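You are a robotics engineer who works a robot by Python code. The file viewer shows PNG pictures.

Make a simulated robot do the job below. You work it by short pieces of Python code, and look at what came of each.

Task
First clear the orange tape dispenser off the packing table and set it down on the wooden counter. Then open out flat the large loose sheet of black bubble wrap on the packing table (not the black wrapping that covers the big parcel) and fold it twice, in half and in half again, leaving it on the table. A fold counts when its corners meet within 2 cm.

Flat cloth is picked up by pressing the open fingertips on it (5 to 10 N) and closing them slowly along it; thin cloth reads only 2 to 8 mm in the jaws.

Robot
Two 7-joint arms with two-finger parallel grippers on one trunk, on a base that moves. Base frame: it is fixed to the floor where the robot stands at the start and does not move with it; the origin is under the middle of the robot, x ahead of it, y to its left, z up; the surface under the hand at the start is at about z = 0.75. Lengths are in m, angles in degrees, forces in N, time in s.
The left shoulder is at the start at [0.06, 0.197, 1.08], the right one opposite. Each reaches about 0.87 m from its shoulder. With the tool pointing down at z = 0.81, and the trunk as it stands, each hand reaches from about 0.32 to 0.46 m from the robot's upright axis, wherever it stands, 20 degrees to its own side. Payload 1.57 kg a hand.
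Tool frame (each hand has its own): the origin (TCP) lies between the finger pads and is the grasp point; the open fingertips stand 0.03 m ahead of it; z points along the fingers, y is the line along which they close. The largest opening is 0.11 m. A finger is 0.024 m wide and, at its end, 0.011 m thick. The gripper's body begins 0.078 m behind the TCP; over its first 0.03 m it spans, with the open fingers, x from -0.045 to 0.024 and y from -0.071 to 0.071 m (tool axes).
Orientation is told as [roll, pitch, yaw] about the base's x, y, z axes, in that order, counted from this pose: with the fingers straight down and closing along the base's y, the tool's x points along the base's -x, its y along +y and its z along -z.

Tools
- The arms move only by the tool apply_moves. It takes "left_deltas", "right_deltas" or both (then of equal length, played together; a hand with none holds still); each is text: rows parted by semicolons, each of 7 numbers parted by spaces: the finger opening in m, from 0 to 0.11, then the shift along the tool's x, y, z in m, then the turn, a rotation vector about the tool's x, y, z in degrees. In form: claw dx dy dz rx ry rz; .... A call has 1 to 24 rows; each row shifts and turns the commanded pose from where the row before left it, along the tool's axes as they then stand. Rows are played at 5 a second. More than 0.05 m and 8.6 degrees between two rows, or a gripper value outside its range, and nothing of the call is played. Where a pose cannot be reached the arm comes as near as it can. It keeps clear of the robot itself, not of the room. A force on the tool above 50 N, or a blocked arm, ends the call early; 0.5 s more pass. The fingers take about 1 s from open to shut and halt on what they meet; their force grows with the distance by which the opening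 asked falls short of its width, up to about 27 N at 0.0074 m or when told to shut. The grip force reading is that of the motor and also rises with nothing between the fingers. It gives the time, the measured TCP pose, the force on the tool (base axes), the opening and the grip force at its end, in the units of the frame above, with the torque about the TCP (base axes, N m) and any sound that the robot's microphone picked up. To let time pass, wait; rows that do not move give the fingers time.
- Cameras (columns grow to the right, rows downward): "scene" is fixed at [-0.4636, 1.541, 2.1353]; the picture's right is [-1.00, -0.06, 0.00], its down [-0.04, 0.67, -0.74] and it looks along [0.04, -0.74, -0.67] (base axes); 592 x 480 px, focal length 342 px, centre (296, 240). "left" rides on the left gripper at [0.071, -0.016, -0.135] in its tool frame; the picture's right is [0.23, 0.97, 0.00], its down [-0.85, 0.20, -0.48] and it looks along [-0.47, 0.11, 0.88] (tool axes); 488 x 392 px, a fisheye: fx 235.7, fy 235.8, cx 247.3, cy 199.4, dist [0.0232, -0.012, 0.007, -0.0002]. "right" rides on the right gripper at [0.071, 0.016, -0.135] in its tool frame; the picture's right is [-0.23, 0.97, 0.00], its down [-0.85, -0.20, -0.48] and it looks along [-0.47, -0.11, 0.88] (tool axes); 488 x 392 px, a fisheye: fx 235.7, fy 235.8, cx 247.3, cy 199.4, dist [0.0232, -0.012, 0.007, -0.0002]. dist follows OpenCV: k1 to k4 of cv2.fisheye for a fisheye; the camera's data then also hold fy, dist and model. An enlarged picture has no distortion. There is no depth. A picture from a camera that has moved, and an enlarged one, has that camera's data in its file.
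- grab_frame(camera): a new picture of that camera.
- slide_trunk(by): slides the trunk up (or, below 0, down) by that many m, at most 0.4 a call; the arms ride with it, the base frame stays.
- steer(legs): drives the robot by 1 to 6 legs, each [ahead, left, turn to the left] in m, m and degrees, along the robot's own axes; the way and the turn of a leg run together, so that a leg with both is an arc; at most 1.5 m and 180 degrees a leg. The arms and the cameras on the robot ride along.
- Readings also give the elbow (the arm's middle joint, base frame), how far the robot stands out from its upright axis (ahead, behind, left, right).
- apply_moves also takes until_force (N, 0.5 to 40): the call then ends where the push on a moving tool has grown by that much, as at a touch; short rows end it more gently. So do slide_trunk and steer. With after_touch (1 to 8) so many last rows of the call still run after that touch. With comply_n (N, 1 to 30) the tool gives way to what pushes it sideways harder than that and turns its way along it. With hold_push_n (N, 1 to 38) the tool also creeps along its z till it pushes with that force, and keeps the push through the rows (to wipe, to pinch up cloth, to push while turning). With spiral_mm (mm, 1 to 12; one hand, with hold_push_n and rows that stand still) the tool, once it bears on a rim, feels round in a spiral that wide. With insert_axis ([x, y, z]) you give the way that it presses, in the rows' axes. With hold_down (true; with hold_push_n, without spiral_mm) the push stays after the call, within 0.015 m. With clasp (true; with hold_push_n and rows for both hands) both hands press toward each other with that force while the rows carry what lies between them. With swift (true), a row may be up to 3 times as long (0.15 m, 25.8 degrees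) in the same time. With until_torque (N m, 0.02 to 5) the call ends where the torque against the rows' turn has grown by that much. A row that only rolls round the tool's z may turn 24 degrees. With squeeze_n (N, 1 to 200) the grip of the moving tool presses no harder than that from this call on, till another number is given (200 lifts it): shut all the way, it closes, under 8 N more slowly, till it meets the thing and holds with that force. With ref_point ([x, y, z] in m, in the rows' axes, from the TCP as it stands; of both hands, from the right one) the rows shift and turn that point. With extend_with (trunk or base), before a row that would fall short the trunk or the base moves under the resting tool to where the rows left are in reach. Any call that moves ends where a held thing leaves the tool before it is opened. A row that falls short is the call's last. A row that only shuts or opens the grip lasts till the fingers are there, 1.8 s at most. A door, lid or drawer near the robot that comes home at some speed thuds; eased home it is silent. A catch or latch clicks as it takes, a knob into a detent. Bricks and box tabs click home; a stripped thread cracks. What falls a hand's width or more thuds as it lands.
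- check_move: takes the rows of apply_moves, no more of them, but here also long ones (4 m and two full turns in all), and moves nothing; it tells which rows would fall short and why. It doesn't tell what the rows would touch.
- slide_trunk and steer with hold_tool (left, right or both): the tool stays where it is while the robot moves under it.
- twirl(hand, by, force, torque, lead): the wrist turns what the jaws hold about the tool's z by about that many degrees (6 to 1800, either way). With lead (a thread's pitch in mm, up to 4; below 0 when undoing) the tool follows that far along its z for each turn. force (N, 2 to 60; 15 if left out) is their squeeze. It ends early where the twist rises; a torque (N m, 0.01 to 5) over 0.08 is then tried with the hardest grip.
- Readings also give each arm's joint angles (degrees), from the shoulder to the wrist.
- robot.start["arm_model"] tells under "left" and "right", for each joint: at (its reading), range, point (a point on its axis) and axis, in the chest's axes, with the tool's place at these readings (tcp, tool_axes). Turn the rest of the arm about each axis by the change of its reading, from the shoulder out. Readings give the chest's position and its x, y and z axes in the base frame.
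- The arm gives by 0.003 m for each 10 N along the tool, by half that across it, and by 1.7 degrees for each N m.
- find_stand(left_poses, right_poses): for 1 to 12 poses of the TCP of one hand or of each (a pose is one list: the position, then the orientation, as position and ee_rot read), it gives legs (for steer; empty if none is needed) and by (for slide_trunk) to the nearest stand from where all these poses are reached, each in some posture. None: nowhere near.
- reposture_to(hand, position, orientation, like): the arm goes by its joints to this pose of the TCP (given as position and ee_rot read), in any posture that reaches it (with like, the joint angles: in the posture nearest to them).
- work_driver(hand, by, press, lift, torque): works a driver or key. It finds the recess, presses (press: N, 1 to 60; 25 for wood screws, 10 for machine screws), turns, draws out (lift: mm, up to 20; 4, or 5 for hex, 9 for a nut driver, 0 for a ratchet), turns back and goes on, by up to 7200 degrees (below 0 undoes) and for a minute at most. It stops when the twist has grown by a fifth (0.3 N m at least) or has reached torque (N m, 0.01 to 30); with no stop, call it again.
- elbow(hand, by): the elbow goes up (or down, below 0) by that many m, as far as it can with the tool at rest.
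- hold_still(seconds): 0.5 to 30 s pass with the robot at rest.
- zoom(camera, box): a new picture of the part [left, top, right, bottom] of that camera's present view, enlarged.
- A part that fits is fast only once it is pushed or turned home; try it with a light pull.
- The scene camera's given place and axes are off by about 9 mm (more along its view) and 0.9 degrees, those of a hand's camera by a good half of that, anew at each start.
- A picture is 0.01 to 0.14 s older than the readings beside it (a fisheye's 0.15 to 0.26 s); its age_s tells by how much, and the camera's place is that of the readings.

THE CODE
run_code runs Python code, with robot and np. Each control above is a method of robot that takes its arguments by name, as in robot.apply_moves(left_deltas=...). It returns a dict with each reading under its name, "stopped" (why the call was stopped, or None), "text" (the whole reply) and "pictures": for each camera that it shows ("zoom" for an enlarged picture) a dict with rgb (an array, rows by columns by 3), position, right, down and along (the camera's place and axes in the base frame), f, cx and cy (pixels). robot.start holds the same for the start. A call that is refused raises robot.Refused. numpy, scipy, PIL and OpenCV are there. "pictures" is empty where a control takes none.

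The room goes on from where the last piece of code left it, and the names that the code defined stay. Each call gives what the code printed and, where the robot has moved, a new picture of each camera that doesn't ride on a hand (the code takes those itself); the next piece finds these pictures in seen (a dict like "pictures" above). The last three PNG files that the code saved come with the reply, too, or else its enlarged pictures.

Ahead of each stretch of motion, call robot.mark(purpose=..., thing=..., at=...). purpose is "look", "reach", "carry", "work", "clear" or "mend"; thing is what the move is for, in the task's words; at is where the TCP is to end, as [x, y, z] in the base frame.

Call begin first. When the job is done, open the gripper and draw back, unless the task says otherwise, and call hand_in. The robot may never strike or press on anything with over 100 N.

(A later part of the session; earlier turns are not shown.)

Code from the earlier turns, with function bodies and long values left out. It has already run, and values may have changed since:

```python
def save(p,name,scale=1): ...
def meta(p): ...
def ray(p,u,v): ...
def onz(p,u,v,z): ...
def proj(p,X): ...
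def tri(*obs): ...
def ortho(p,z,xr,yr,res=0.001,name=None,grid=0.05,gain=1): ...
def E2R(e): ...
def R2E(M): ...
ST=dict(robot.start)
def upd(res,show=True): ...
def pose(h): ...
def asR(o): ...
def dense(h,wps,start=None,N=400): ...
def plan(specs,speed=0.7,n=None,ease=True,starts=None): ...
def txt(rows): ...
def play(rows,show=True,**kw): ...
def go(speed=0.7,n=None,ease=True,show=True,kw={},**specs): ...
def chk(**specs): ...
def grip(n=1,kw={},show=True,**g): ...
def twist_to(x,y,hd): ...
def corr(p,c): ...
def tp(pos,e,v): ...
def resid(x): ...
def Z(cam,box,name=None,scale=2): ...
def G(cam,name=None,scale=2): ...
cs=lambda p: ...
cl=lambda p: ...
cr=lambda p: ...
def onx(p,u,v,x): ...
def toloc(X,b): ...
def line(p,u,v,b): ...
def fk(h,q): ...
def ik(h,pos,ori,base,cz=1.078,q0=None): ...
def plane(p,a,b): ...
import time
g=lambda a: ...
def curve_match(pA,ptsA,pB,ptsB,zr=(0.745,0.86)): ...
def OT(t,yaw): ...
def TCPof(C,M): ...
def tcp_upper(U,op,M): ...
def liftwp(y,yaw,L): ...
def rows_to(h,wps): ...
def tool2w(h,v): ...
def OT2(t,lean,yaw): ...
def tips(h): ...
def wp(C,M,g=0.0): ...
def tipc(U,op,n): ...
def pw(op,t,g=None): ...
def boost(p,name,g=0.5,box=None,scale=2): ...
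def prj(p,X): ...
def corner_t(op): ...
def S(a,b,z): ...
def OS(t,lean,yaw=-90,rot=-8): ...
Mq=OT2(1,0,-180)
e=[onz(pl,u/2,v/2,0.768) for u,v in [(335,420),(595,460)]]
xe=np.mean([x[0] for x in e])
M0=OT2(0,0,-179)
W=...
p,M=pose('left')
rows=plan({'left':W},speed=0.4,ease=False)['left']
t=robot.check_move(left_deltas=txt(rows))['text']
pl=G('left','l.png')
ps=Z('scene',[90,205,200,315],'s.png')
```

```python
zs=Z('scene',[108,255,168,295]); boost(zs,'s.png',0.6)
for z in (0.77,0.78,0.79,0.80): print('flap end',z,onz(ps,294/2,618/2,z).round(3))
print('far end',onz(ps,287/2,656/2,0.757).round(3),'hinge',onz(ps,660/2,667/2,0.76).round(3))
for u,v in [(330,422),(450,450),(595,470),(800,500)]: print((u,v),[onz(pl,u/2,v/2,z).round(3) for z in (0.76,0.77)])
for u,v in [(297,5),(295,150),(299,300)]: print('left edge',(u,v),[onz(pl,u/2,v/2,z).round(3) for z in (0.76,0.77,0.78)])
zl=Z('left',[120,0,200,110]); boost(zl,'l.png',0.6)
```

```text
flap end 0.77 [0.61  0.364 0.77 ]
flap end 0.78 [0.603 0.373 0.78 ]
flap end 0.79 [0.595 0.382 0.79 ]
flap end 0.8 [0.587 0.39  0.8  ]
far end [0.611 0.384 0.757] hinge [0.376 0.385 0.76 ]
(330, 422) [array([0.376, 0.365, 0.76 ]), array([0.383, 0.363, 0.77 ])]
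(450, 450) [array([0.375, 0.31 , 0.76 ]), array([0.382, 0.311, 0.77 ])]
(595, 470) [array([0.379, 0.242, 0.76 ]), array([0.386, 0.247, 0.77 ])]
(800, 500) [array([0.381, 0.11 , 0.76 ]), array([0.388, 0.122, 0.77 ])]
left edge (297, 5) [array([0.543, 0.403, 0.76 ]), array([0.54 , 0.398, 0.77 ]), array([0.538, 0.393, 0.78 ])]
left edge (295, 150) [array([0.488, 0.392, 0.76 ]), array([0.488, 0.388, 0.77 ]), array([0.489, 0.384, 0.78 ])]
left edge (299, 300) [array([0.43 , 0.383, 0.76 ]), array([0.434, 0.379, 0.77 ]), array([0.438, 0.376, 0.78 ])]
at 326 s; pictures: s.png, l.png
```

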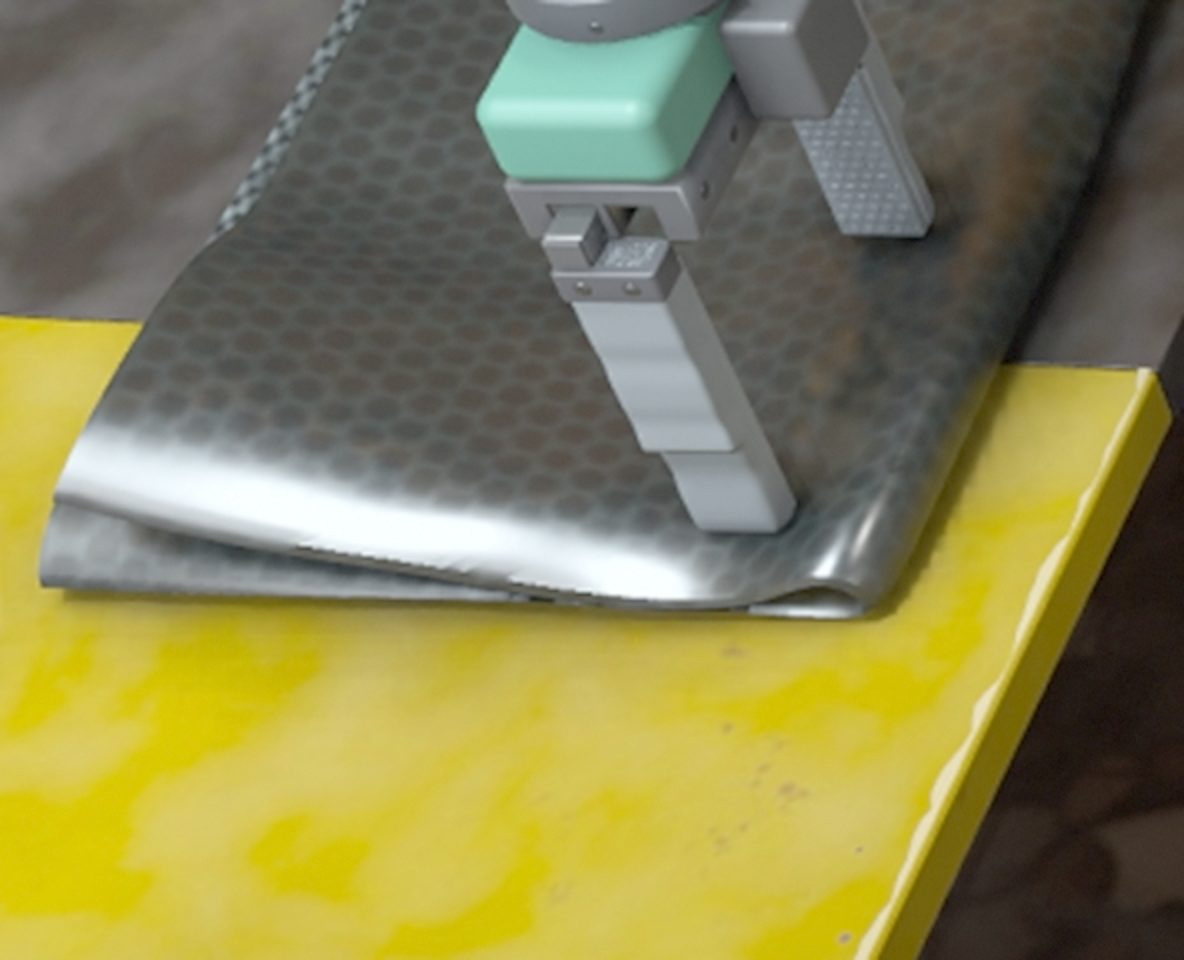

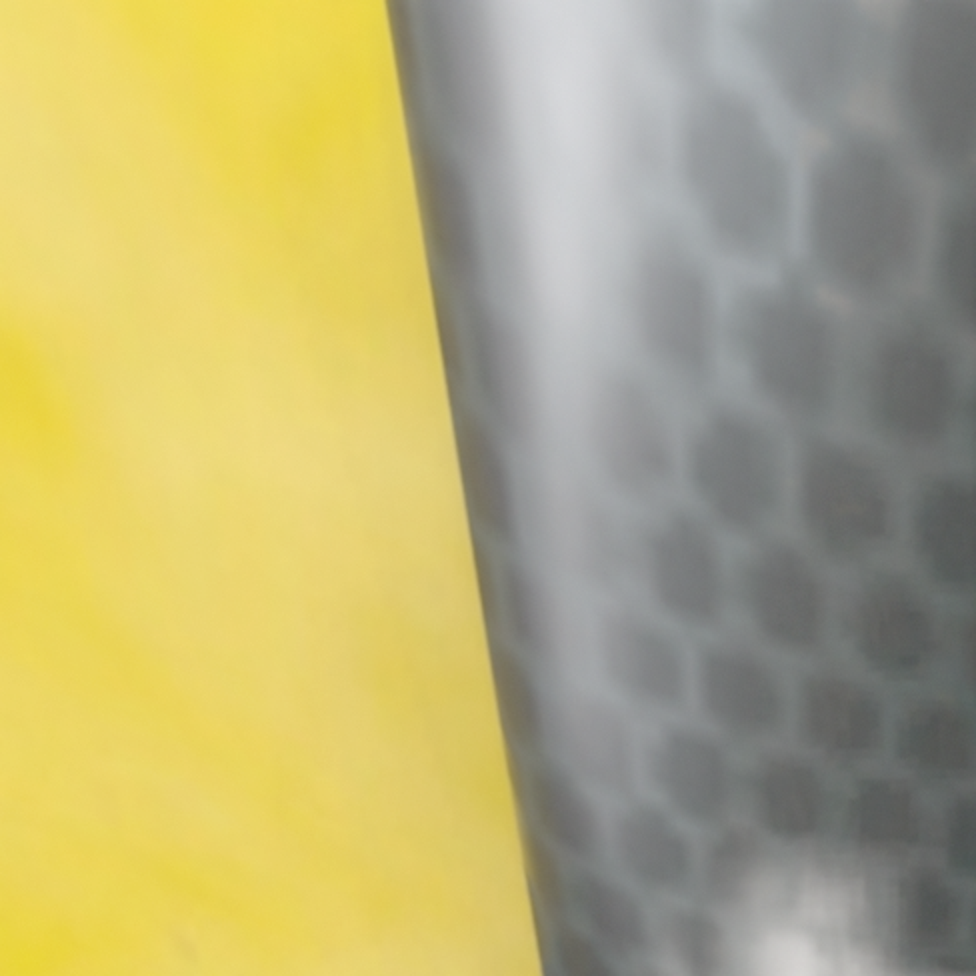

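```python
Mh=OT2(0,0,-90)
robot.mark(purpose="work",thing="crease the second fold of the bubble wrap sheet",at=list(TCPof([0.465,0.366,0.761],Mh).round(3)))
W=[wp([0.424,0.315,0.812],OT2(0,0,-168),0.104),wp([0.44,0.35,0.835],OT2(0,0,-125),0.11),wp([0.447,0.366,0.80],Mh,0.11)]
rows=plan({'left':W},speed=0.7)['left']
t=robot.check_move(left_deltas=txt(rows))['text']; print(t,len(rows))
if 'every row' in t: res=play({'left':rows})
print(tips('left'))
time.sleep(0.6)
pl=G('left','l.png'); zs=Z('scene',[108,250,168,295]); boost(zs,'s.png',0.6)
```

```text
every row is in reach 18
t 330.6 stopped: None
  left [0.4469, 0.3649, 0.8302] [0.3, 0.1, -89.9] F [0.8, 0.1, -0.9] op 0.1079 gf 0.1 q [48.9, 28.1, 18.3, 129.6, -20.6, 24.7, -103.7]
  right [0.6063, 0.0296, 0.7891] [22.6, -10.0, 84.7] F [-0.8, -1.1, 11.7] op 0.0054 gf 27.3 q [6.1, 78.0, 54.4, 64.0, -36.4, 73.2, -47.9]
  base [0.1089, -0.0063, 0.1] chest [0.1081, -0.0088, 1.0824]
   ["left joints allow a turn about the tool's z of: [110.0, -350.0]", 'stops so far: 1']
[0.44705699 0.36495263 0.80020046]
at 331 s; pictures: scene, l.png, s.png
```

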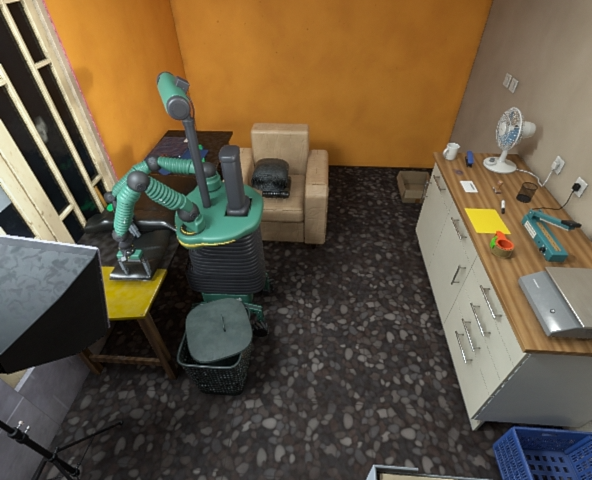

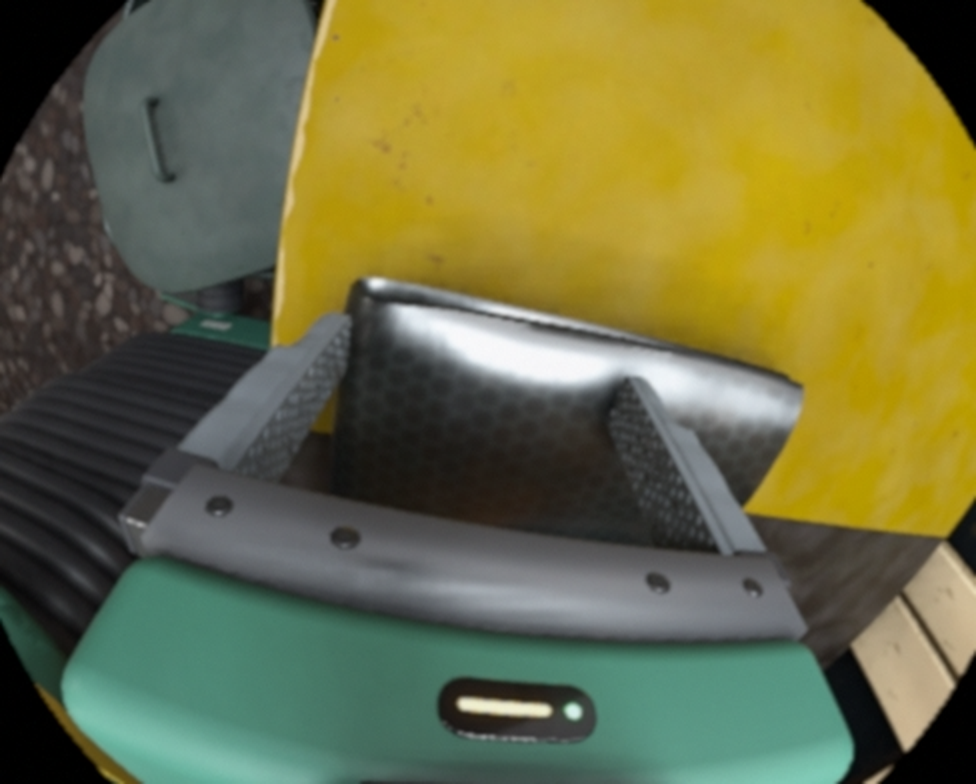

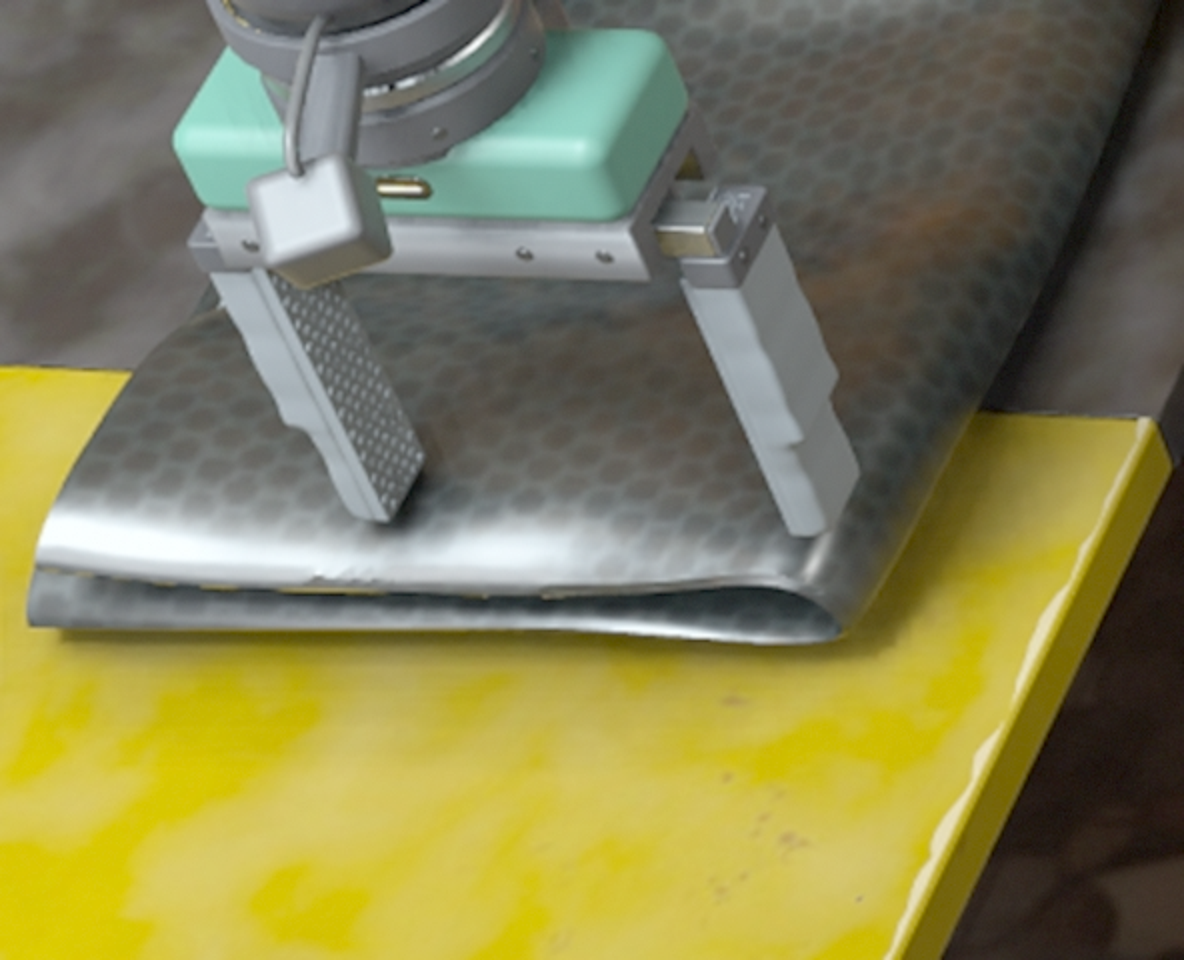

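```python
zl=Z('left',[360,160,430,230]); boost(zl,'l.png',0.6); zl2=Z('left',[150,115,230,195]); boost(zl2,'l2.png',0.6)
print('flap end',tri((pl,803/2,389/2),(zs,35/2,567/2)))
for z in (0.757,0.765,0.772): print('far end',z,onz(zs,28/2,625/2,z).round(3))
print('hinge apex',tri((pl,360/2,279/2),(zs,842/2,633/2)))
print('hinge top',tri((pl,400/2,302/2),(zs,745/2,583/2)))
```

```text
flap end (array([0.5993, 0.387 , 0.7872]), [0.0001, 0.0001])
far end 0.757 [0.615 0.382 0.757]
far end 0.765 [0.609 0.389 0.765]
far end 0.772 [0.603 0.395 0.772]
hinge apex (array([0.3868, 0.3817, 0.7652]), [0.0001, 0.0001])
hinge top (array([0.4082, 0.3808, 0.7832]), [0.0001, 0.0001])
at 331 s; pictures: l.png, l2.png
```

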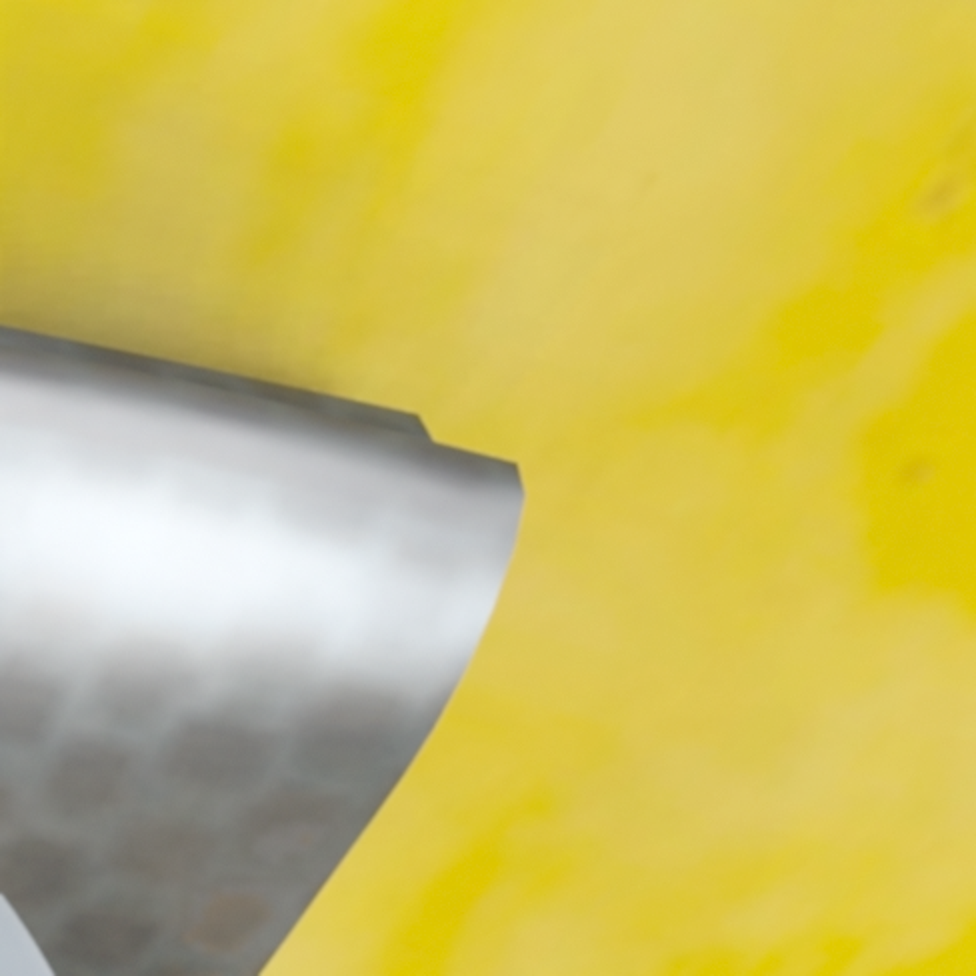

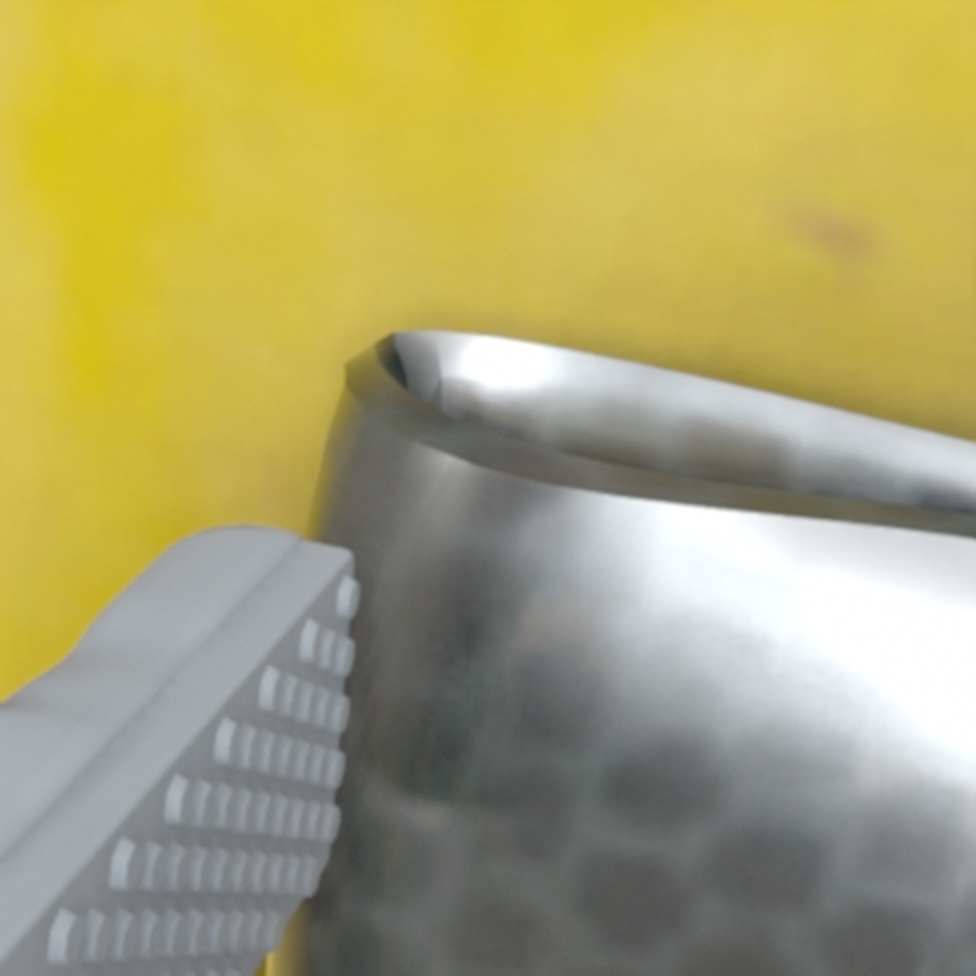

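```python
Mh=OT2(1,0,-90)
rows=plan({'left':[wp([0.462,0.366,0.7665],Mh,0.11)]},n=5,ease=False)['left']
dz=Mh.T@np.array([0,0,-0.004]); rows=np.vstack([rows,[[0.11,*dz,0,0,0]]*3])
res=play({'left':rows})
print(tips('left'),ST['left_moment'])
time.sleep(0.6)
pl=G('left','l.png'); zs=Z('scene',[108,250,168,295]); boost(zs,'s.png',0.6); zl=Z('left',[380,160,450,230]); boost(zl,'l2.png',0.6)
```

```text
t 332.6 stopped: None
  left [0.4615, 0.3657, 0.792] [0.4, 0.2, -89.9] F [-0.7, -0.7, 24.0] op 0.1078 gf 0.1 q [43.8, 36.1, 13.9, 125.7, -24.0, 20.3, -99.8]
  right [0.606, 0.0292, 0.7893] [22.4, -10.1, 84.6] F [1.7, 1.0, 8.6] op 0.0054 gf 27.6 q [6.0, 78.1, 54.4, 63.9, -36.4, 73.0, -48.0]
  base [0.1089, -0.0063, 0.1] chest [0.1077, -0.0106, 1.0819]
   ["left joints allow a turn about the tool's z of: [110.0, -350.0]", 'stops so far: 1']
[0.46170925 0.36580508 0.76200091] [-0.11, 0.46, 0.0]
at 333 s; pictures: scene, l.png, s.png, l2.png
```

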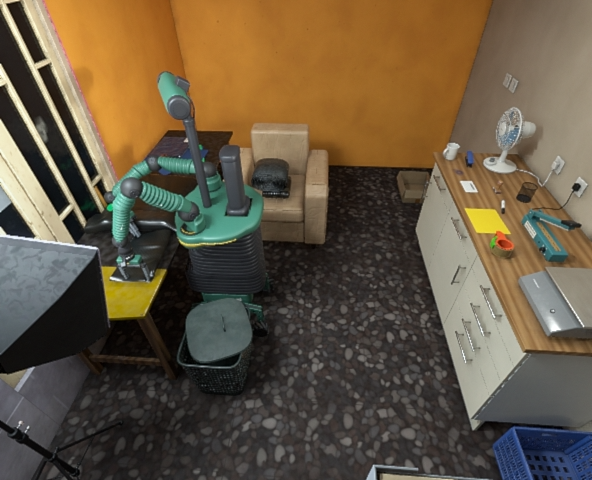

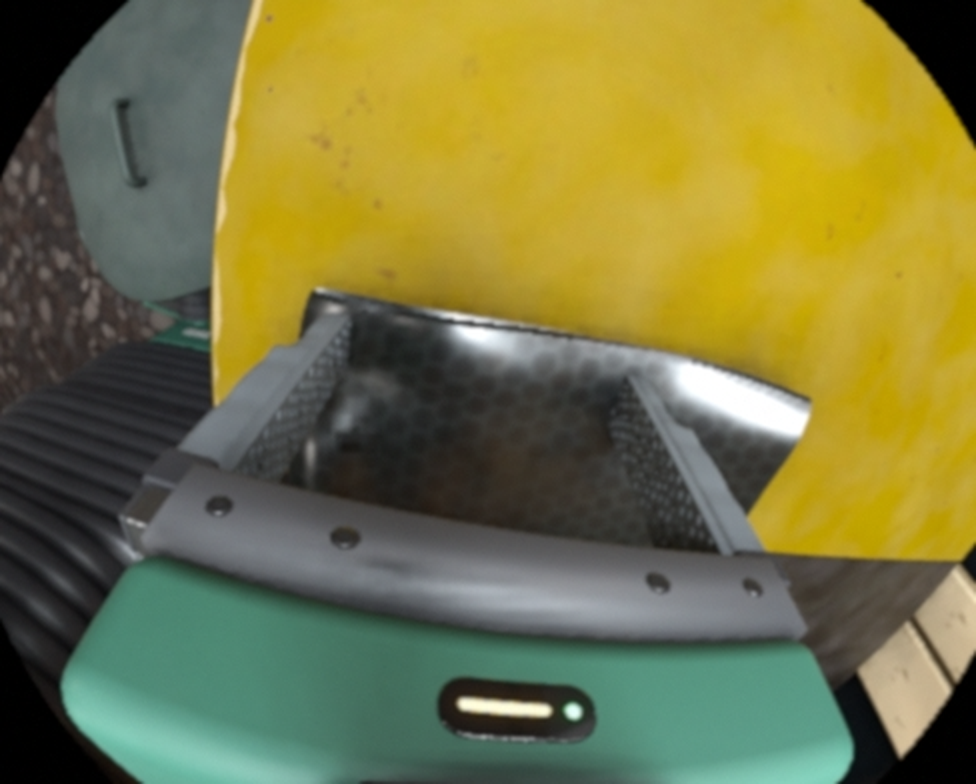

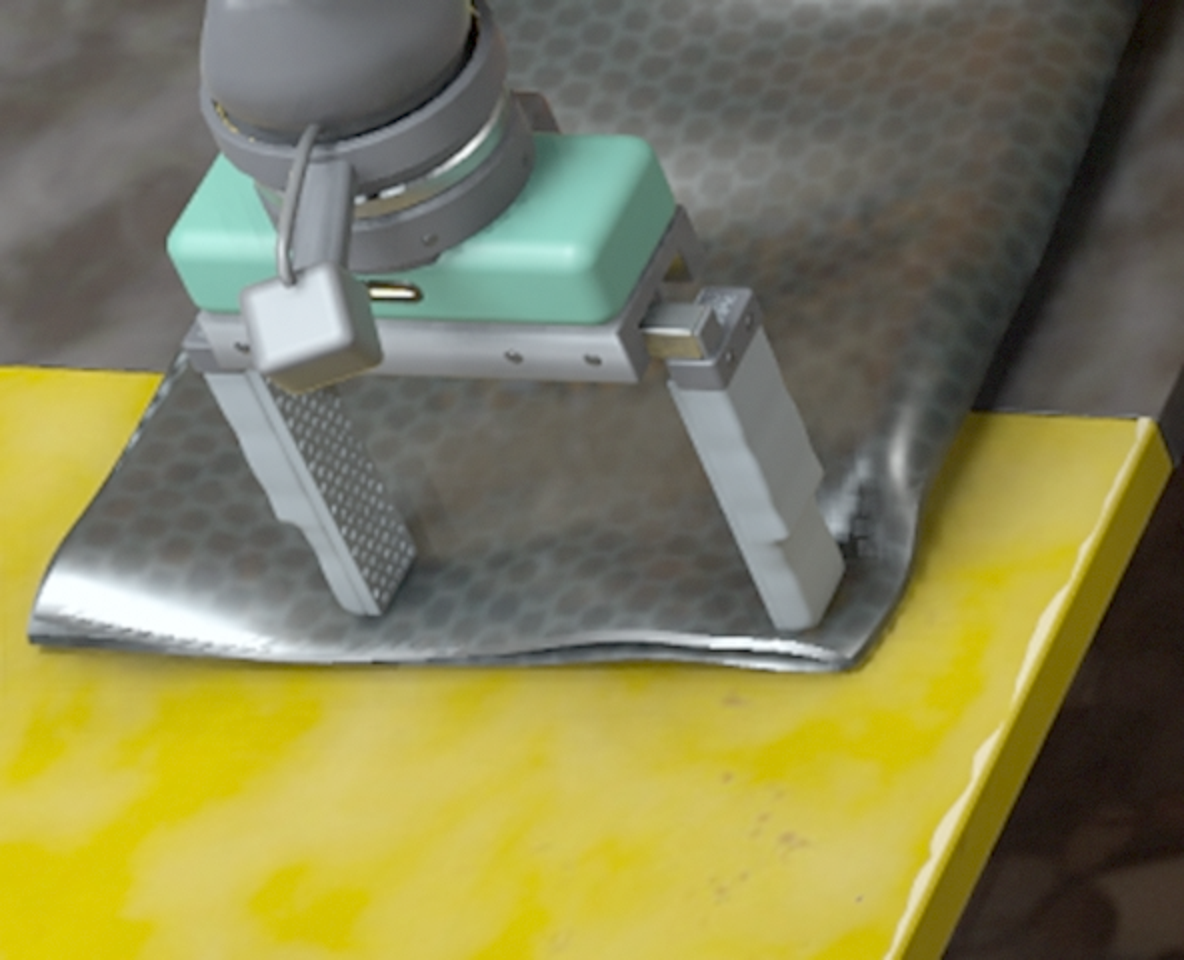

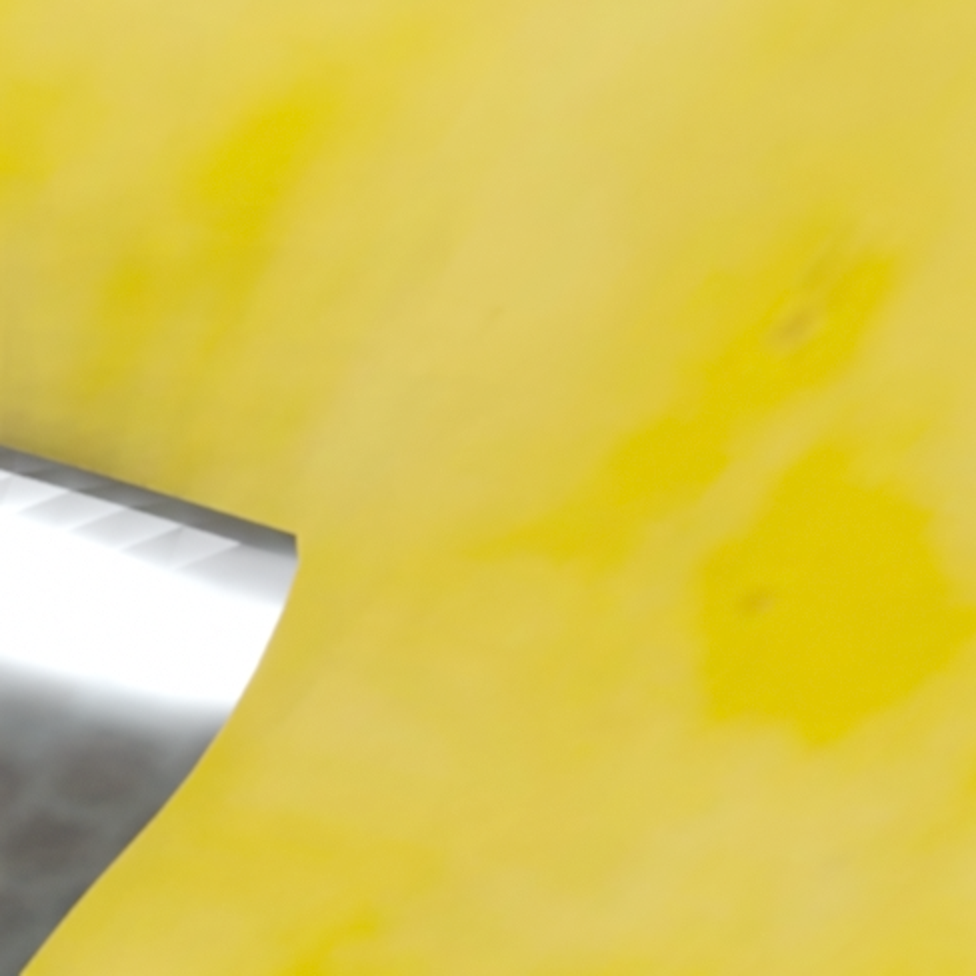

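```python
def stamp(xy,M,op,hop=0.795,zt=0.7665,depth=0.012,relief=0.007,back=(-0.005,0.0),h='left'):
    t0=tips(h); x,y=xy; p,Mc=pose(h)
    W=[wp([t0[0],t0[1]+0.12*(y-t0[1]),hop-0.008],M,op),wp([(t0[0]+x)/2+back[0],(t0[1]+y)/2,hop+0.004],M,op),wp([x+back[0],y+back[1],hop-0.008],M,op),wp([x,y,zt],M,op)]
    rows=plan({h:W},speed=0.36,ease=False)[h]
    rows[0,1:4]+=asR(Mc).T@np.array([0,0,relief])
    dz=M.T@np.array([0,0,-depth/3]); rows=np.vstack([rows,[[op,*dz,0,0,0]]*3])
    t=robot.check_move(**{h+'_deltas':txt(rows)})['text']
    if 'every row' not in t: print(t); return None
    res=play({h:rows}); print(tips(h).round(4),ST[h+'_moment']); return res
robot.mark(purpose="work",thing="crease the second fold of the bubble wrap sheet",at=list(TCPof([0.456,0.31,0.761],Mh).round(3)))
res=stamp((0.456,0.312),Mh,0.11,hop=0.80)
time.sleep(0.5)
pl=G('left','l.png'); ps=Z('scene',[90,205,200,315],'s.png')
```

```text
t 335.0 stopped: None
  left [0.4549, 0.3125, 0.7912] [1.0, 0.4, -89.8] F [-0.9, -0.7, 25.7] op 0.1075 gf 0.1 q [34.2, 33.1, 11.7, 132.9, -25.4, 14.9, -89.9]
  right [0.606, 0.0292, 0.7893] [22.4, -10.1, 84.6] F [1.6, 1.0, 8.9] op 0.0054 gf 26.5 q [6.0, 78.1, 54.4, 63.9, -36.4, 73.0, -48.0]
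  base [0.1089, -0.0062, 0.1] chest [0.1076, -0.0106, 1.0819]
   ["left joints allow a turn about the tool's z of: [120.0, -350.0]", 'stops so far: 1']
[0.4554 0.3127 0.7612] [0.01, 0.28, 0.05]
at 335 s; pictures: scene, l.png, s.png
```

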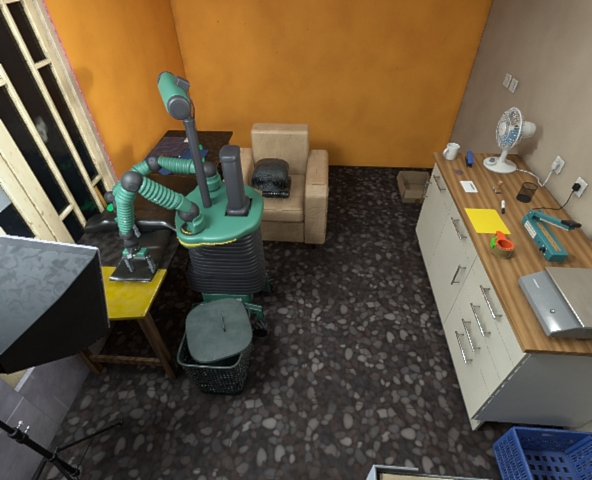

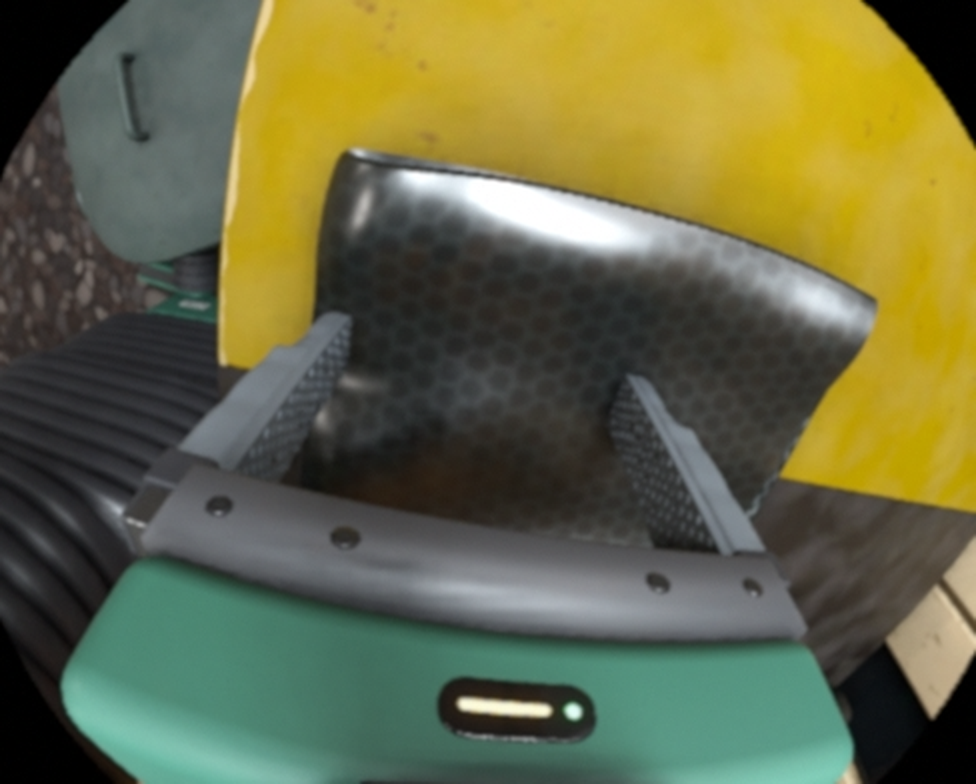

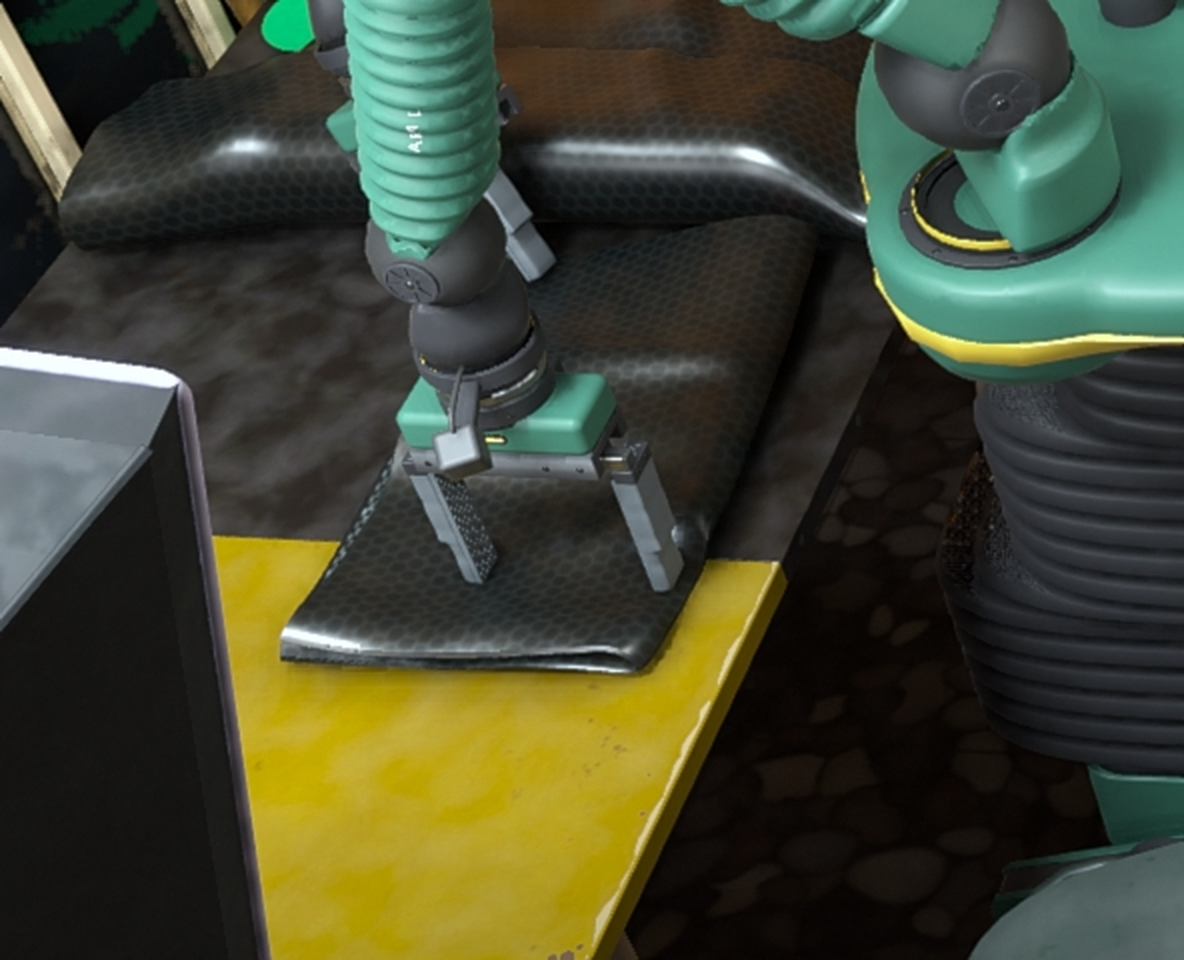

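```python
robot.mark(purpose="work",thing="crease the second fold of the bubble wrap sheet",at=list(TCPof([0.455,0.255,0.761],Mh).round(3)))
res=stamp((0.455,0.256),Mh,0.11,hop=0.80)
time.sleep(0.5)
pl=G('left','l.png'); ps=Z('scene',[90,205,200,315],'s.png'); zr=Z('right',[130,60,430,270]); boost(zr,'r.png',0.6)
```

```text
t 337.2 stopped: None
  left [0.4544, 0.2558, 0.7917] [1.1, -0.3, -90.3] F [-1.1, 0.3, 23.6] op 0.1076 gf 0.1 q [24.7, 31.7, 11.4, 136.6, -25.7, 12.4, -80.3]
  right [0.6059, 0.0292, 0.7894] [22.4, -10.1, 84.6] F [0.7, 0.6, 9.7] op 0.0054 gf 27.4 q [6.0, 78.1, 54.4, 64.0, -36.4, 72.9, -48.0]
  base [0.109, -0.0063, 0.1] chest [0.1078, -0.0106, 1.082]
   ["left joints allow a turn about the tool's z of: [130.0, -340.0]", 'stops so far: 1']
[0.455  0.2556 0.7617] [0.02, 0.33, 0.02]
at 337 s; pictures: scene, l.png, s.png, r.png
```

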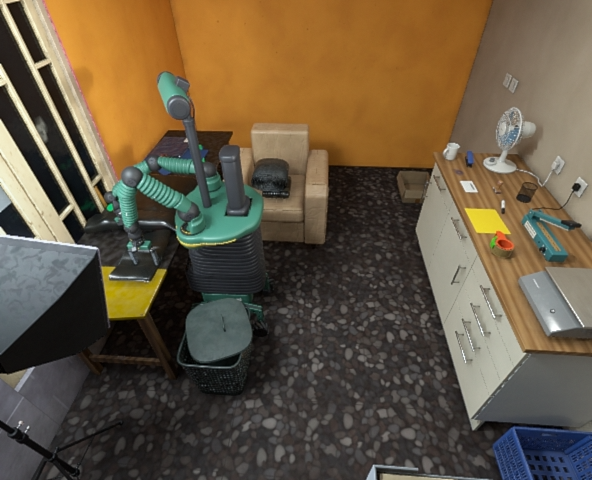

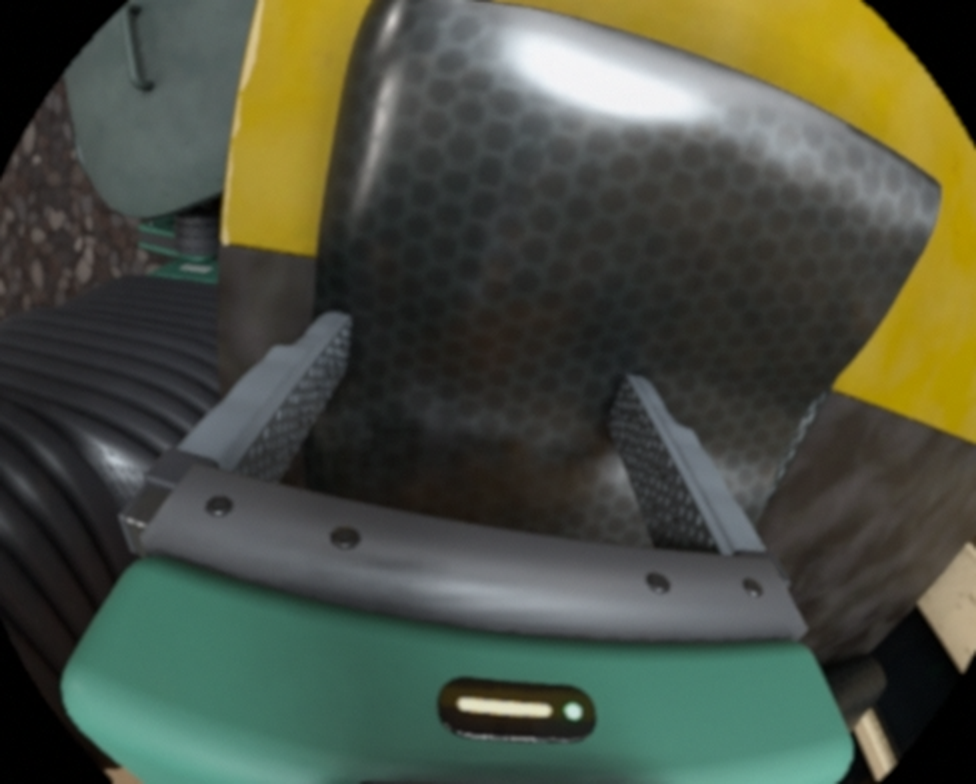

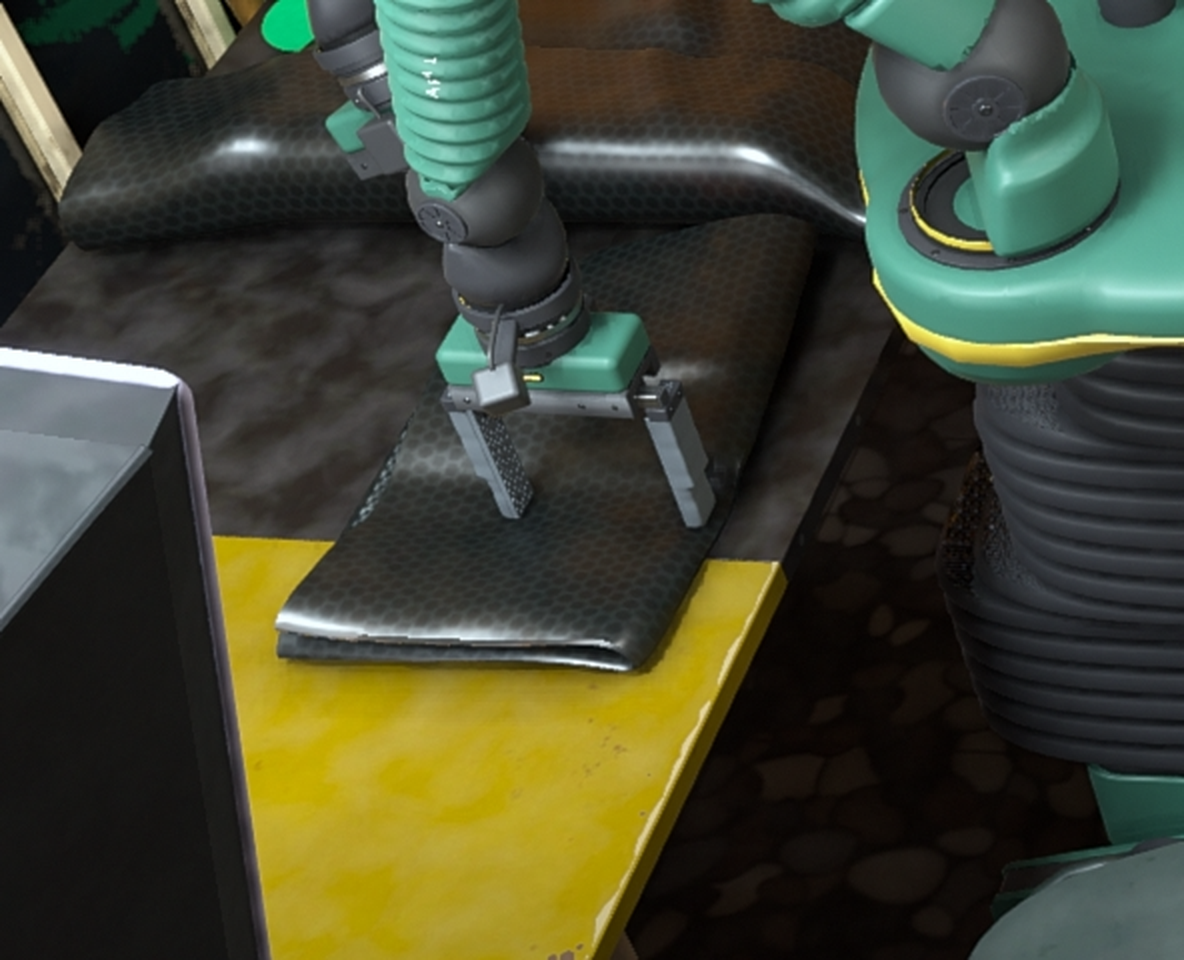

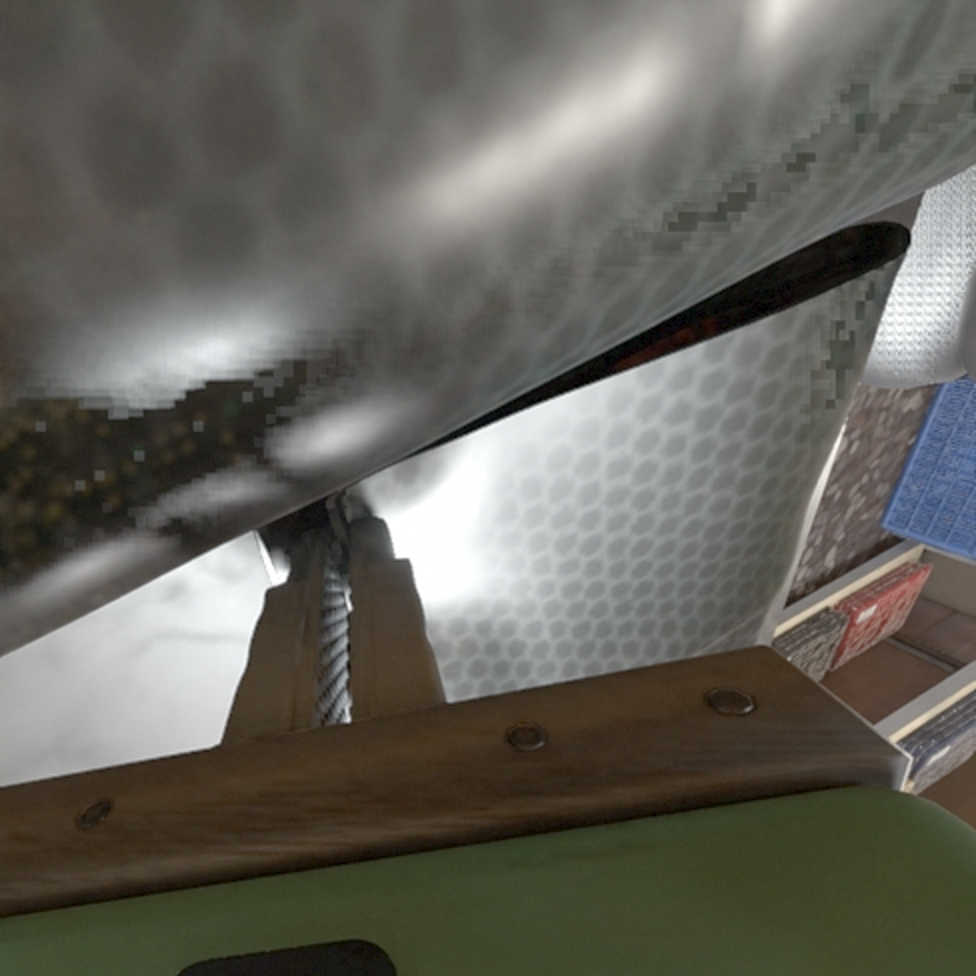

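```python
robot.mark(purpose="work",thing="crease the second fold of the bubble wrap sheet",at=list(TCPof([0.454,0.032,0.761],Mh).round(3)))
p,Mc=pose('left'); M1=OT2(1,0,-90)
W=[wp([0.456,0.245,0.80],M1,0.11),wp([0.462,0.14,0.822],M1,0.10),wp([0.468,0.045,0.805],M1,0.07),wp([0.462,0.033,0.770],M1,0.06),wp([0.445,0.032,0.7675],M1,0.06)]
rows=plan({'left':W},speed=0.5,ease=True)['left']
rows[0,1:4]+=asR(Mc).T@np.array([0,0,0.007])
t=robot.check_move(left_deltas=txt(rows))['text']; print(t,len(rows))
if 'every row' in t: res=play({'left':rows})
print(tips('left'))
time.sleep(0.6)
pl=G('left','l.png'); ps=Z('scene',[90,205,200,315],'s.png'); zr=Z('right',[290,70,420,200]); boost(zr,'r.png',0.6)
```

```text
every row is in reach 14
t 340.4 stopped: None
  left [0.4446, 0.032, 0.7983] [1.2, -0.2, -89.8] F [0.2, 0.4, -0.2] op 0.0599 gf 0.0 q [-17.7, 31.9, 12.9, 132.6, -26.2, 16.5, -36.0]
  right [0.6063, 0.0293, 0.7892] [22.5, -10.0, 84.6] F [0.0, 0.3, 10.7] op 0.0054 gf 27.2 q [6.1, 78.0, 54.4, 64.1, -36.4, 73.0, -47.9]
  base [0.1089, -0.0063, 0.1] chest [0.1099, -0.01, 1.0818]
   ["left joints allow a turn about the tool's z of: [170.0, -50.0]", 'stops so far: 1']
[0.44522863 0.0318975  0.76830676]
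at 340 s; pictures: scene, l.png, s.png, r.png
```

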